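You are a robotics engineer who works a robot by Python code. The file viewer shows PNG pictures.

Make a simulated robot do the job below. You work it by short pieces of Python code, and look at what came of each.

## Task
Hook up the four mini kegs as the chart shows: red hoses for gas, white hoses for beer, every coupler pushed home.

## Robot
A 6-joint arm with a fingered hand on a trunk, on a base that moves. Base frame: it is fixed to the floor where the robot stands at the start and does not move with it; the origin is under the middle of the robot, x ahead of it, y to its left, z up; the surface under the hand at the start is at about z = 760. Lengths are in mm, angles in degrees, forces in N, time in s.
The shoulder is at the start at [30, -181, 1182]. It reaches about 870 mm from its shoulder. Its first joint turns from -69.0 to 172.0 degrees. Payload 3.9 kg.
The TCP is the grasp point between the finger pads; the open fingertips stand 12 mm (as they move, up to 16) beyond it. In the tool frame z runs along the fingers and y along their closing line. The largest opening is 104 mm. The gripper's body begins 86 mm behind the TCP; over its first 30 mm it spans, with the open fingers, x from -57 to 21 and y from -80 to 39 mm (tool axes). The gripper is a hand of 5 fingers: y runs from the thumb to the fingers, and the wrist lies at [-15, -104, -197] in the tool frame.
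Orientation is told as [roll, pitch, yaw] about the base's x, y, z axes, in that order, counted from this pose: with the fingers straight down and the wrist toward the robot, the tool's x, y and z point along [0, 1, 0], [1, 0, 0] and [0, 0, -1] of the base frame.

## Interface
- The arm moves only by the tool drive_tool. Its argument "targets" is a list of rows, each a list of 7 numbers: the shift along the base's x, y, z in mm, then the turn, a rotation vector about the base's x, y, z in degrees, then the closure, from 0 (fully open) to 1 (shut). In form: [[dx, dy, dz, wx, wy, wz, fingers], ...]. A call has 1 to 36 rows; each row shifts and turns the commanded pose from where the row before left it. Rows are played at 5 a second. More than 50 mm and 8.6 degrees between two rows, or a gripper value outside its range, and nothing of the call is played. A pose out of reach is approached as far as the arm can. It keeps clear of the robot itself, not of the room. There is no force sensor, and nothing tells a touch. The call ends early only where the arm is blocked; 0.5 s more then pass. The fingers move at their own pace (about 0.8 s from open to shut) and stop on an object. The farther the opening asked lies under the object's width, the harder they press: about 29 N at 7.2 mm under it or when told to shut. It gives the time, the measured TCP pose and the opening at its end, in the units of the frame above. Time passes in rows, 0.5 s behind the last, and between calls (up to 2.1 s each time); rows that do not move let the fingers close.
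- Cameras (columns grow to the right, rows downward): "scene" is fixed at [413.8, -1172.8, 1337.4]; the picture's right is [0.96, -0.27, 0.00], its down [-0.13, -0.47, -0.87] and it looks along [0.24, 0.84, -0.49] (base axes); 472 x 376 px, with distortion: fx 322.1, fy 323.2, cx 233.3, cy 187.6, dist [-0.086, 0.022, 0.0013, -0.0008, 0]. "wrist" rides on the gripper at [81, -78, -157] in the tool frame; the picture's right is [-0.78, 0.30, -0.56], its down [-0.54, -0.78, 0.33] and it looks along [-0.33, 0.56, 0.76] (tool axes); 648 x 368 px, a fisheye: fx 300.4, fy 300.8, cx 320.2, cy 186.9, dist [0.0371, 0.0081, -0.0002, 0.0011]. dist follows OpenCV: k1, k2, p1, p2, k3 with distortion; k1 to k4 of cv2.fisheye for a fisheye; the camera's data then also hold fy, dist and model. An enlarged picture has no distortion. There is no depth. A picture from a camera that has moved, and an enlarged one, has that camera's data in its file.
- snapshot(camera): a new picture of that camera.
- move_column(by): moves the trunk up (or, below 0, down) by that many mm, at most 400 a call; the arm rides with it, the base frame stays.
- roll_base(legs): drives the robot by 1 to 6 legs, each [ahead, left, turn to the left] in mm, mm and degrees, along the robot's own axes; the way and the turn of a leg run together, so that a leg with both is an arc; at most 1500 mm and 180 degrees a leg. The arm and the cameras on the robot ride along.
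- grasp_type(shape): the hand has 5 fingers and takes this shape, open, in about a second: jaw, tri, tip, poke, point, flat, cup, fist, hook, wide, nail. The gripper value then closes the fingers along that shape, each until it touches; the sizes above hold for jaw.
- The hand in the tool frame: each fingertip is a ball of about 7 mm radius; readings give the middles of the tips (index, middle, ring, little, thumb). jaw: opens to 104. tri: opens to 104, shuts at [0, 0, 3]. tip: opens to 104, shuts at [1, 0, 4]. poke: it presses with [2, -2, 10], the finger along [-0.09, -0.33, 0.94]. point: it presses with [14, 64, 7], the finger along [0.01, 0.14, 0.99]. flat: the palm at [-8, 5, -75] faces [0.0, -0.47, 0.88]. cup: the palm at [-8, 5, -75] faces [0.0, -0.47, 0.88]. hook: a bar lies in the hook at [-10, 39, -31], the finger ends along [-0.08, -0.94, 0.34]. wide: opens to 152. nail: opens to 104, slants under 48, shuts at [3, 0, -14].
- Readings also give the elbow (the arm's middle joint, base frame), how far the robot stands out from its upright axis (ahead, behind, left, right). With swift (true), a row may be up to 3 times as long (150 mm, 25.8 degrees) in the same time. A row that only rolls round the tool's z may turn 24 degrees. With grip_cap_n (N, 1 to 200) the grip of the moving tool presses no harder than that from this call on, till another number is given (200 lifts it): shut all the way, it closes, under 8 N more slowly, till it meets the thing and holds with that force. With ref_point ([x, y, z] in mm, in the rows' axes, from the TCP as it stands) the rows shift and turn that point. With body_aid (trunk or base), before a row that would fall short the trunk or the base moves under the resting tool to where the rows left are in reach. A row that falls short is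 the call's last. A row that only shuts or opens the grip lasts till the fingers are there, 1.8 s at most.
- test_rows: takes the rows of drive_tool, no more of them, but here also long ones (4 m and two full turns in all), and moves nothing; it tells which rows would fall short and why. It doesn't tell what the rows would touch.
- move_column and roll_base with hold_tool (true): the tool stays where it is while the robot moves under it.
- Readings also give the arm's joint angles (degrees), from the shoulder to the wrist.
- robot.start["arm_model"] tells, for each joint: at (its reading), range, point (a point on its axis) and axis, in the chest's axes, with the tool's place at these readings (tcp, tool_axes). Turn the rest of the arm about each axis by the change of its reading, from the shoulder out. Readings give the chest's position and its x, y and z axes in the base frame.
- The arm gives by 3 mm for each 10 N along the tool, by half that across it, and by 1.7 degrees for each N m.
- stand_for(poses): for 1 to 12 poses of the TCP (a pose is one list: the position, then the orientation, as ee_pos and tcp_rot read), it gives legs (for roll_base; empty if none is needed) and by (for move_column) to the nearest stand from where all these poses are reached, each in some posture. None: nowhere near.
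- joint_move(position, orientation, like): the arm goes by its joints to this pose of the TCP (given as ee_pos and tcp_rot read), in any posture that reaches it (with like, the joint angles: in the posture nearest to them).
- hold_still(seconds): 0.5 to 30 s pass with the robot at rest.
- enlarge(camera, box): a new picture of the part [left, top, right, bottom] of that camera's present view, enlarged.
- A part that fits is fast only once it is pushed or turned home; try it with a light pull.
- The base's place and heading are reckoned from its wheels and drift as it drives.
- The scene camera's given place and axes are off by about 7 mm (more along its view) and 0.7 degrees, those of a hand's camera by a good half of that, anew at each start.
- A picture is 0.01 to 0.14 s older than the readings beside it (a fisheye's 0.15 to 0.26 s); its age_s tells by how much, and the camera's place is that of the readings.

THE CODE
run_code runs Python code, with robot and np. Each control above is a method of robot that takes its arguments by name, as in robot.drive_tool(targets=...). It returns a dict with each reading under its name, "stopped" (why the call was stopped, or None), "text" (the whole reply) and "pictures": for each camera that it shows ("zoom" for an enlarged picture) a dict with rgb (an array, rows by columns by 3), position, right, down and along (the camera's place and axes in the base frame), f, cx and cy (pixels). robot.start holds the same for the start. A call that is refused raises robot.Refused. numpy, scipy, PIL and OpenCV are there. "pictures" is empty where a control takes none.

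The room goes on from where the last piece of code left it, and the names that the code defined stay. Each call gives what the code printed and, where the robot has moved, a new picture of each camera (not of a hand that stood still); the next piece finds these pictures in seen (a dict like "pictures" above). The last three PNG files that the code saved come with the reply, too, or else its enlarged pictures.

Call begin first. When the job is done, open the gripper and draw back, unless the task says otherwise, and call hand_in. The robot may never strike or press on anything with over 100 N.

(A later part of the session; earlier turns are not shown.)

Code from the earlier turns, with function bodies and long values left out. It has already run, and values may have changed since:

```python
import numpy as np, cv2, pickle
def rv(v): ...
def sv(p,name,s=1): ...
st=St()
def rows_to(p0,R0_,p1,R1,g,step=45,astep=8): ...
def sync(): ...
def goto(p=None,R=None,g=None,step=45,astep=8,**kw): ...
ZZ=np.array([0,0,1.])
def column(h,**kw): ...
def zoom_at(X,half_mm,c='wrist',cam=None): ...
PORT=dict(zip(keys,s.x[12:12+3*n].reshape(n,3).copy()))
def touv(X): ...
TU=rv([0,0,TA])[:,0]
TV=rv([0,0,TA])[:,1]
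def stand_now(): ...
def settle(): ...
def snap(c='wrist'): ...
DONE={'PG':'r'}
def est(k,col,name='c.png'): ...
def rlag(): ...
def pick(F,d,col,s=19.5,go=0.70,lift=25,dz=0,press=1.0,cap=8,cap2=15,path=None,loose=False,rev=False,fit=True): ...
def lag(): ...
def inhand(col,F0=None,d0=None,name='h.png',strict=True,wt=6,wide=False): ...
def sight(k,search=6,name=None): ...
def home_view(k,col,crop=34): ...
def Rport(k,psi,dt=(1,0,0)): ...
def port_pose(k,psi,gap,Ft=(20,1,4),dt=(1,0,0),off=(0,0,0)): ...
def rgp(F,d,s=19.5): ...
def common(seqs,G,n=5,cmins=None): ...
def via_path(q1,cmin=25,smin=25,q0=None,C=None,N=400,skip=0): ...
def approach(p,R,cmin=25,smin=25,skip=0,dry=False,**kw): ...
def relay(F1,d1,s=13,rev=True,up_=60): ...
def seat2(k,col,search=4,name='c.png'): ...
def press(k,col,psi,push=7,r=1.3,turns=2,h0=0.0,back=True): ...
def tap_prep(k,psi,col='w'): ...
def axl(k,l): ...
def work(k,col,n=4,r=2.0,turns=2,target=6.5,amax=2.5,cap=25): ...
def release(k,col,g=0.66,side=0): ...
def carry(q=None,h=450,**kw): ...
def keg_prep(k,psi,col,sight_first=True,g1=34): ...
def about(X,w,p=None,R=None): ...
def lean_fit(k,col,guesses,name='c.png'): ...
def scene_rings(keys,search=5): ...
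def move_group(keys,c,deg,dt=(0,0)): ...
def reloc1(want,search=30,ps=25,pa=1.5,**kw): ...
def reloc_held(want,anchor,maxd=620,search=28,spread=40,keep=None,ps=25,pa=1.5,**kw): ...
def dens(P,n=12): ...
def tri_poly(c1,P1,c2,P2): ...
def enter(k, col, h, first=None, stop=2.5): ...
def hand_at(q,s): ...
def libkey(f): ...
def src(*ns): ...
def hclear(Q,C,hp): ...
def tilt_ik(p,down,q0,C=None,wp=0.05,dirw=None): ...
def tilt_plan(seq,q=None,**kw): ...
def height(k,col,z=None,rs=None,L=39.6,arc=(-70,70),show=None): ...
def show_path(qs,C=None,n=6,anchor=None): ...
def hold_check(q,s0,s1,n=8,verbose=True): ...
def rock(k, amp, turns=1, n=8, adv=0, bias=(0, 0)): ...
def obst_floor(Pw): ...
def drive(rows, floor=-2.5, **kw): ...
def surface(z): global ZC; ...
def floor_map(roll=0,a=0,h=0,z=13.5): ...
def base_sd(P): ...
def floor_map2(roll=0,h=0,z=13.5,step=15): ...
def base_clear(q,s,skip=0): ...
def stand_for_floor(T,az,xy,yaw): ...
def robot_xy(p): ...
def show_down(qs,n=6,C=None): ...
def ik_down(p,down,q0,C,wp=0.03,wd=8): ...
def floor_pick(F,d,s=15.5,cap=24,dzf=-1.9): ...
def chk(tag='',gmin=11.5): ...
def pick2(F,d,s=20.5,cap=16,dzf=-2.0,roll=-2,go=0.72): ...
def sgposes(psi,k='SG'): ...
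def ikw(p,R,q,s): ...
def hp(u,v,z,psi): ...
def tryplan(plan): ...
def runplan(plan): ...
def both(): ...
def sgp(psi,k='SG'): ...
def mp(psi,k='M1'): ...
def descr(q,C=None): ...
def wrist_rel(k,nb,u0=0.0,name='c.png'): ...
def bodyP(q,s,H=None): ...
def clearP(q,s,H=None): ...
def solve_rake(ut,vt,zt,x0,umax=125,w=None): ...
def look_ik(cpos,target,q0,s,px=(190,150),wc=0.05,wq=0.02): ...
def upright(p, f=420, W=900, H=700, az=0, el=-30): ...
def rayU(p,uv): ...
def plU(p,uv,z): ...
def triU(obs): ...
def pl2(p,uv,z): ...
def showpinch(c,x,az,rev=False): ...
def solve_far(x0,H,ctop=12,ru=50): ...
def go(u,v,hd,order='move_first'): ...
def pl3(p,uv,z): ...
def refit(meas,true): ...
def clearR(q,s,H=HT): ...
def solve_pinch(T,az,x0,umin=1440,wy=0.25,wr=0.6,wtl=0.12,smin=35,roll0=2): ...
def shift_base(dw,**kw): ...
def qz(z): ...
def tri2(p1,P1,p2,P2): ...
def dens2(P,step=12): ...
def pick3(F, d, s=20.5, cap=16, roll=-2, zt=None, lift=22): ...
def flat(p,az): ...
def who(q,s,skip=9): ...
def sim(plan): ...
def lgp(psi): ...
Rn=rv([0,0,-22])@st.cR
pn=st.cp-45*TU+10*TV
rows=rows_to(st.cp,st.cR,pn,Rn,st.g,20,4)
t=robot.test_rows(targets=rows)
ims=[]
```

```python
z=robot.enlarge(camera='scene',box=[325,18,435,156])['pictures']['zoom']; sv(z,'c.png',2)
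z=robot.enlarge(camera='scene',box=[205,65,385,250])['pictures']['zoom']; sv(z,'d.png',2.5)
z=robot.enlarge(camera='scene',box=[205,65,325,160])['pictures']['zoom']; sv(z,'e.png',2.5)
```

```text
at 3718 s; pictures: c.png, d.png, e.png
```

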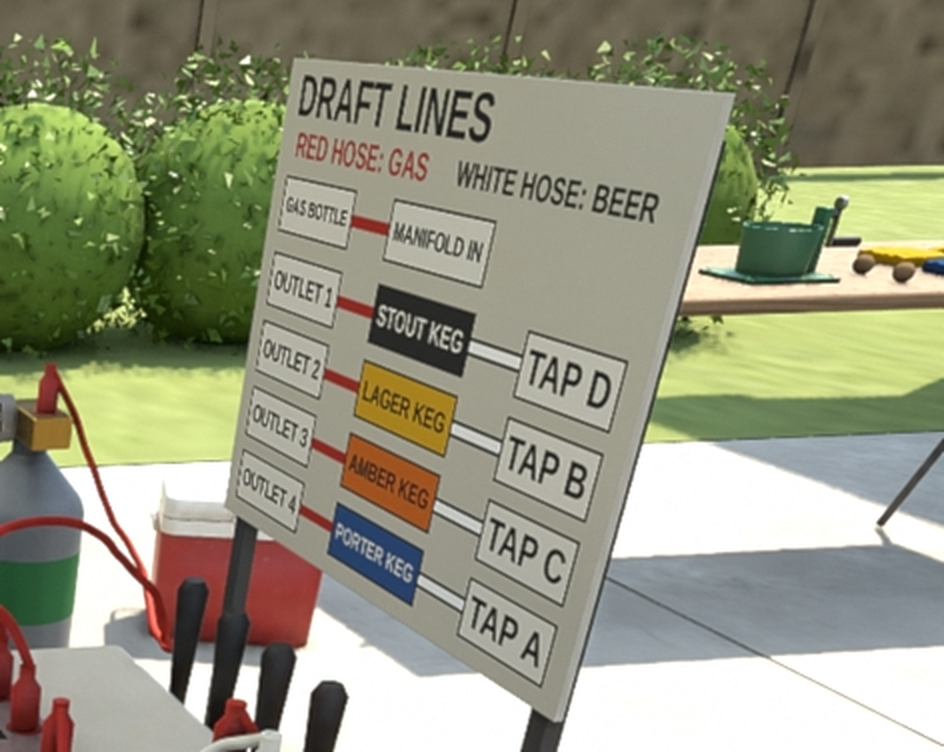

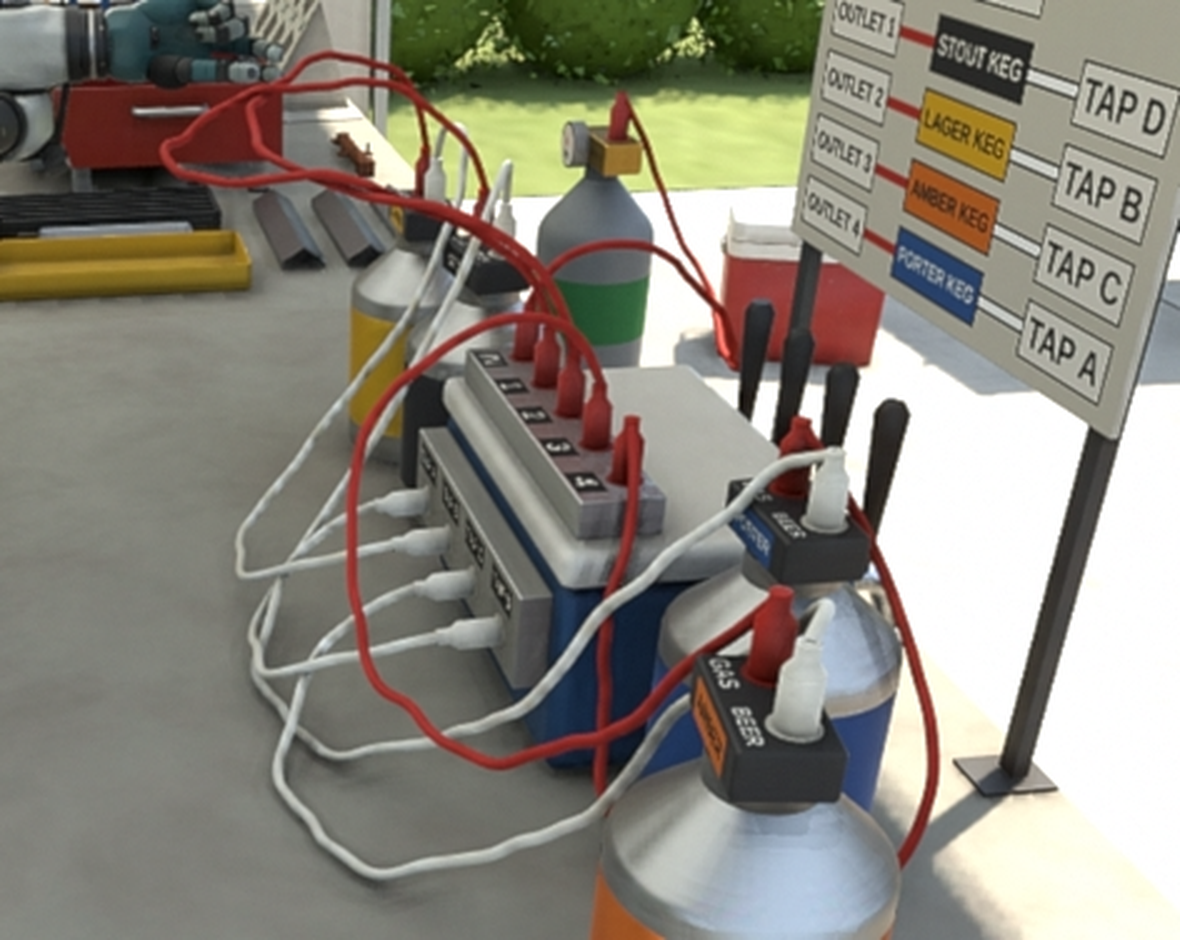

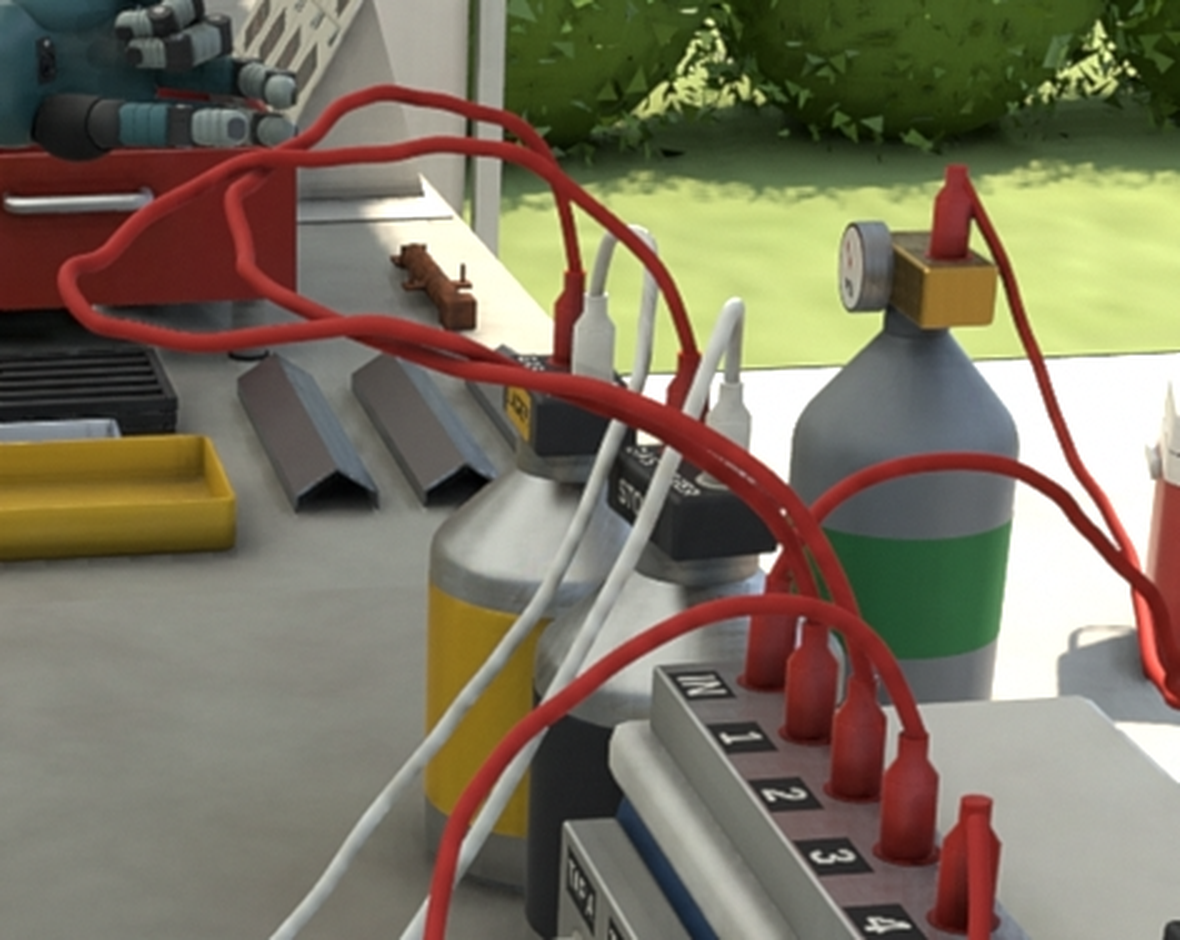

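```python
goto(st.cp-30*TU+20*TV+30*ZZ,g=0.0,step=20); settle()
print(stand_now())
r=robot.roll_base(legs=[[0,200,0]]); print(r['text'][:600])
robot.hold_still(seconds=5)
```

```text
(np.float64(108.3642828103026), np.float64(-76.26942856933665), np.float64(82.86127812898226), 430.0)
clock: 3722.0
ee_pos: [986.4, 443.9, 1107.1]
tcp_rot: [-88.9, -0.3, 21.3]
finger_gap: 102.8
shape: tri
fingertips: [[8.8, 57.9, 2.8], [-8.4, 59.3, 4.5], [-25.3, -7.5, -54.9], [-35.9, -9.2, -61.6], [-0.8, -59.6, 2.0]]
joint angles: [39.6, 14.5, 0.0, 48.9, -78.4, -76.6, 1.6]
elbow: [595.4, 379.7, 1099.7]
trunk travel left (down, up): [-430.0, 27.0]
robot x, y, heading: [238.5, 344.0, 54.4]
stands out: [604.0, 290.0, 284.0, 592.0]
chest position: [228.0, 316.0, 1326.7]
chest axes: [[0.5804, 0.8143, -0.0041], [-0.8143, 0.5804, 0.0029], [0.0047, 0.0017, 1.0]]
at 3727 s; pictures: scene, wrist
```

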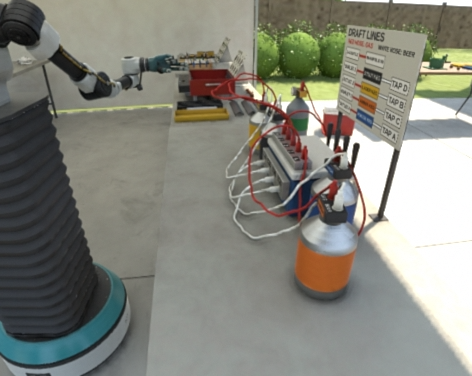

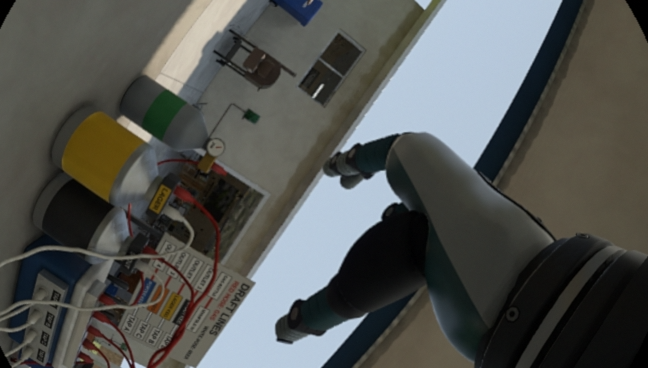

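```python
robot.hold_still(seconds=15)
now=robot.snapshot(camera='scene')['pictures']['scene']['rgb']
s0=robot.start['pictures']['scene']['rgb']
sv(np.hstack([s0,now]),'c.png',1.6)
sync()
snap()
ims=[]
for X,hw in [((PORT['A']+PORT['D'])/2,110),((PORT['IN']+PORT['M4'])/2+15*ZZ,100)]:
    try:
        z=zoom_at(X,hw); ims.append(z['rgb'])
    except Exception as e: print(e)
if ims: sv(np.hstack(ims),'d.png')
for kk in ['LG','LB','SB','M2','M1','IN']: _=height(kk,DONE[kk])
```

```text
pose mismatch [   3.05 -110.99 -168.5 ]
pose mismatch [   3.05 -110.99 -168.5 ]
pose mismatch [   3.05 -110.99 -168.5 ]
pose mismatch [   3.05 -110.99 -168.5 ]
pose mismatch [   3.05 -110.99 -168.5 ]
LG top 0.08 side 0.61 26 30 0.022
LB top -0.95 side -1.04 38 29 0.028
SB top -0.54 side -0.12 43 30 0.037
M2 top 0.7 side 0.34 40 18 0.065
M1 top -1.53 side -1.28 38 30 0.061
IN top -0.11 side -0.41 43 25 0.06
at 3742 s; pictures: scene, wrist, c.png, d.png
```

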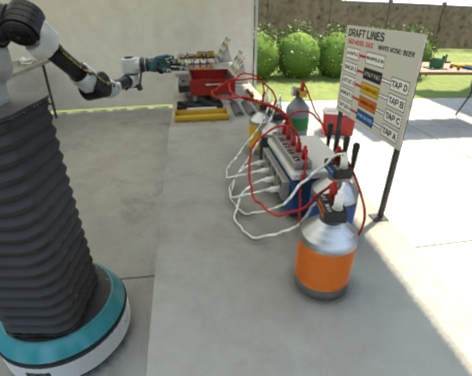

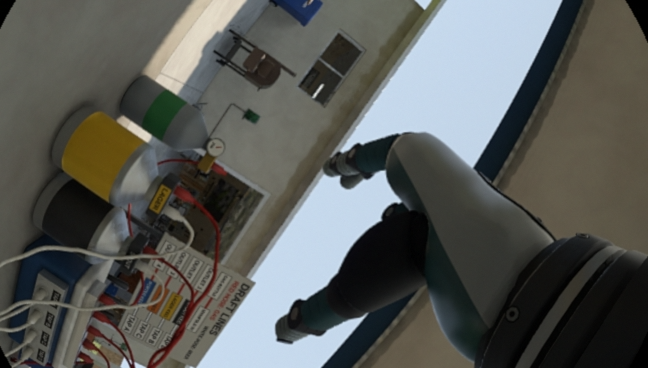

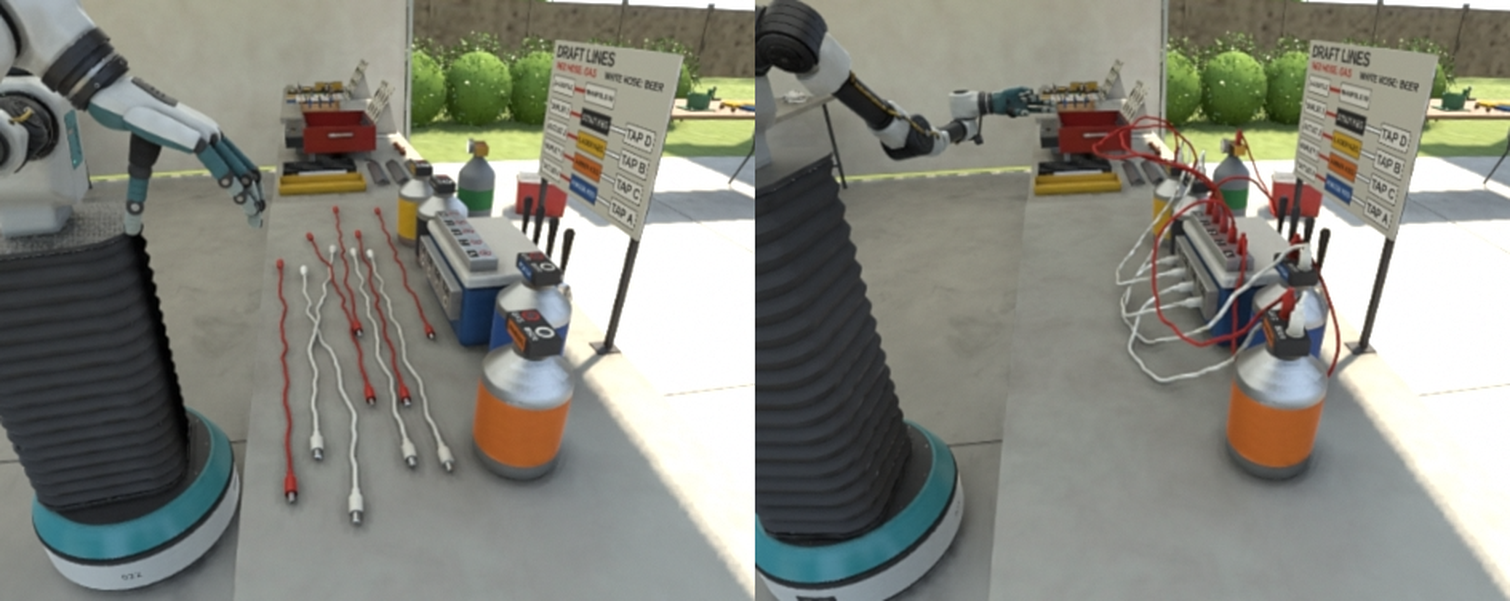

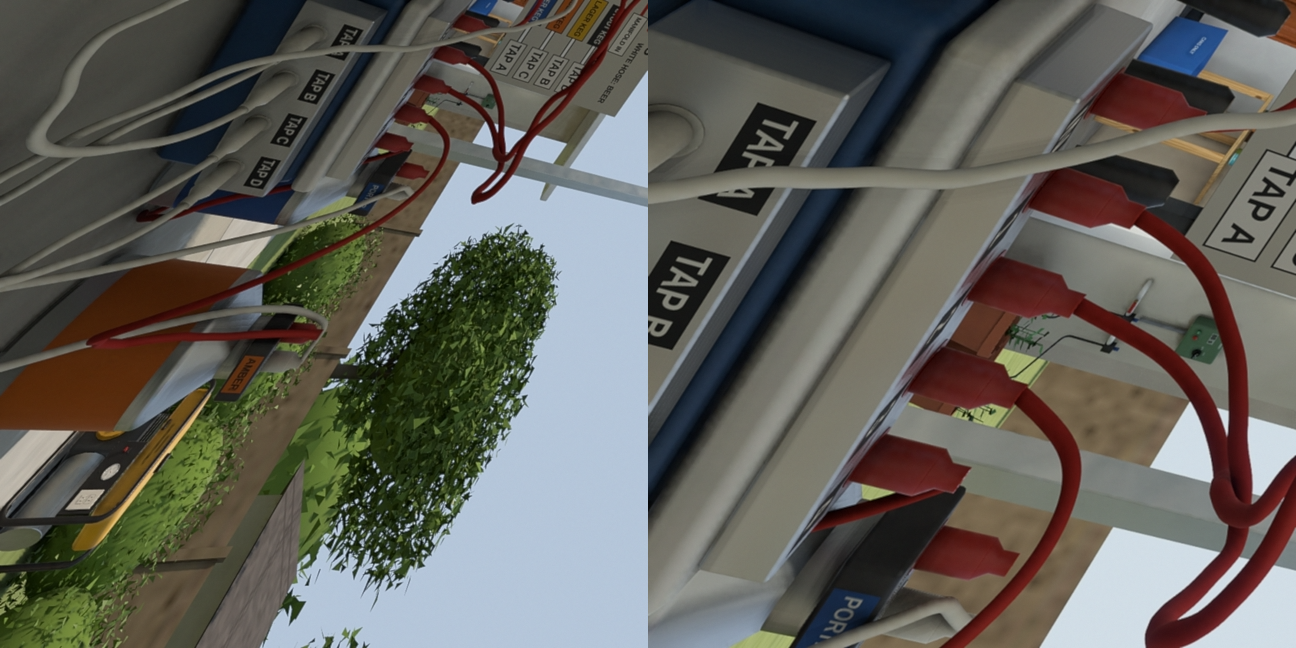

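```python
ims=[]
for b in ([70,300,110,335],[68,315,108,350]):
    z=robot.enlarge(camera='wrist',box=b)['pictures']['zoom']; ims.append(z['rgb'])
h=min(i.shape[0] for i in ims)
sv(np.hstack([i[:h] for i in ims]),'c.png')
```

```text
at 3742 s; pictures: c.png
```

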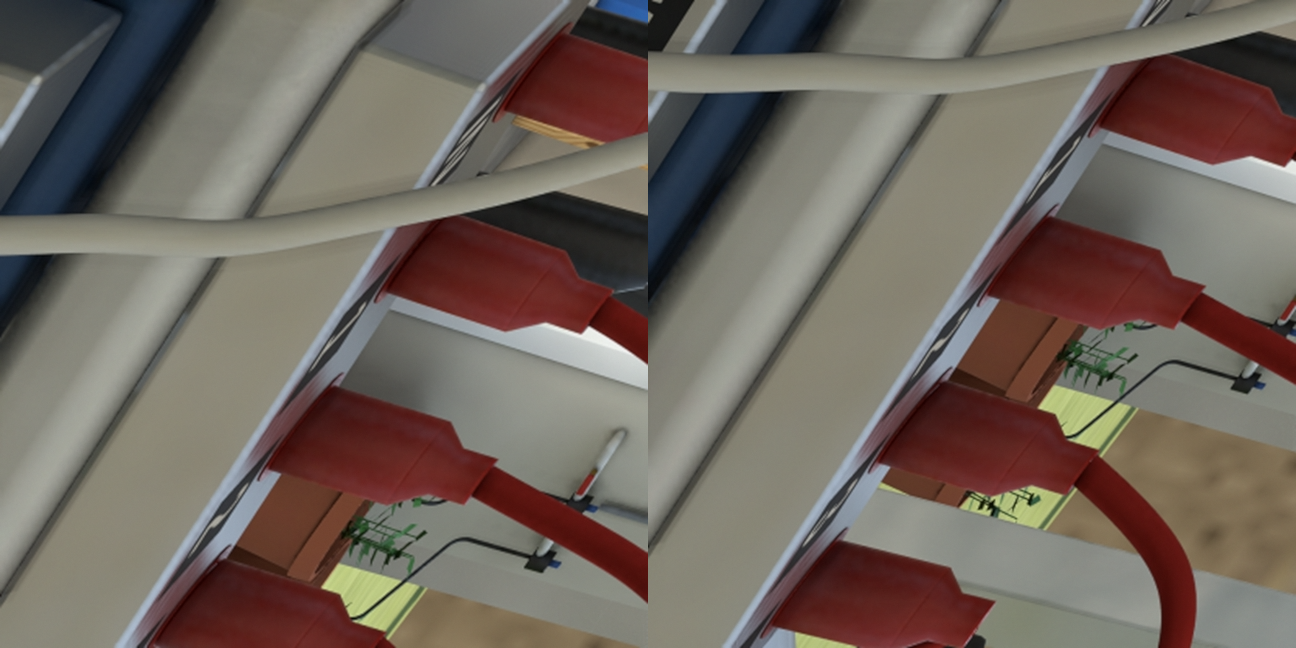

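Request:
hand_in()

```text
Handed in.
```

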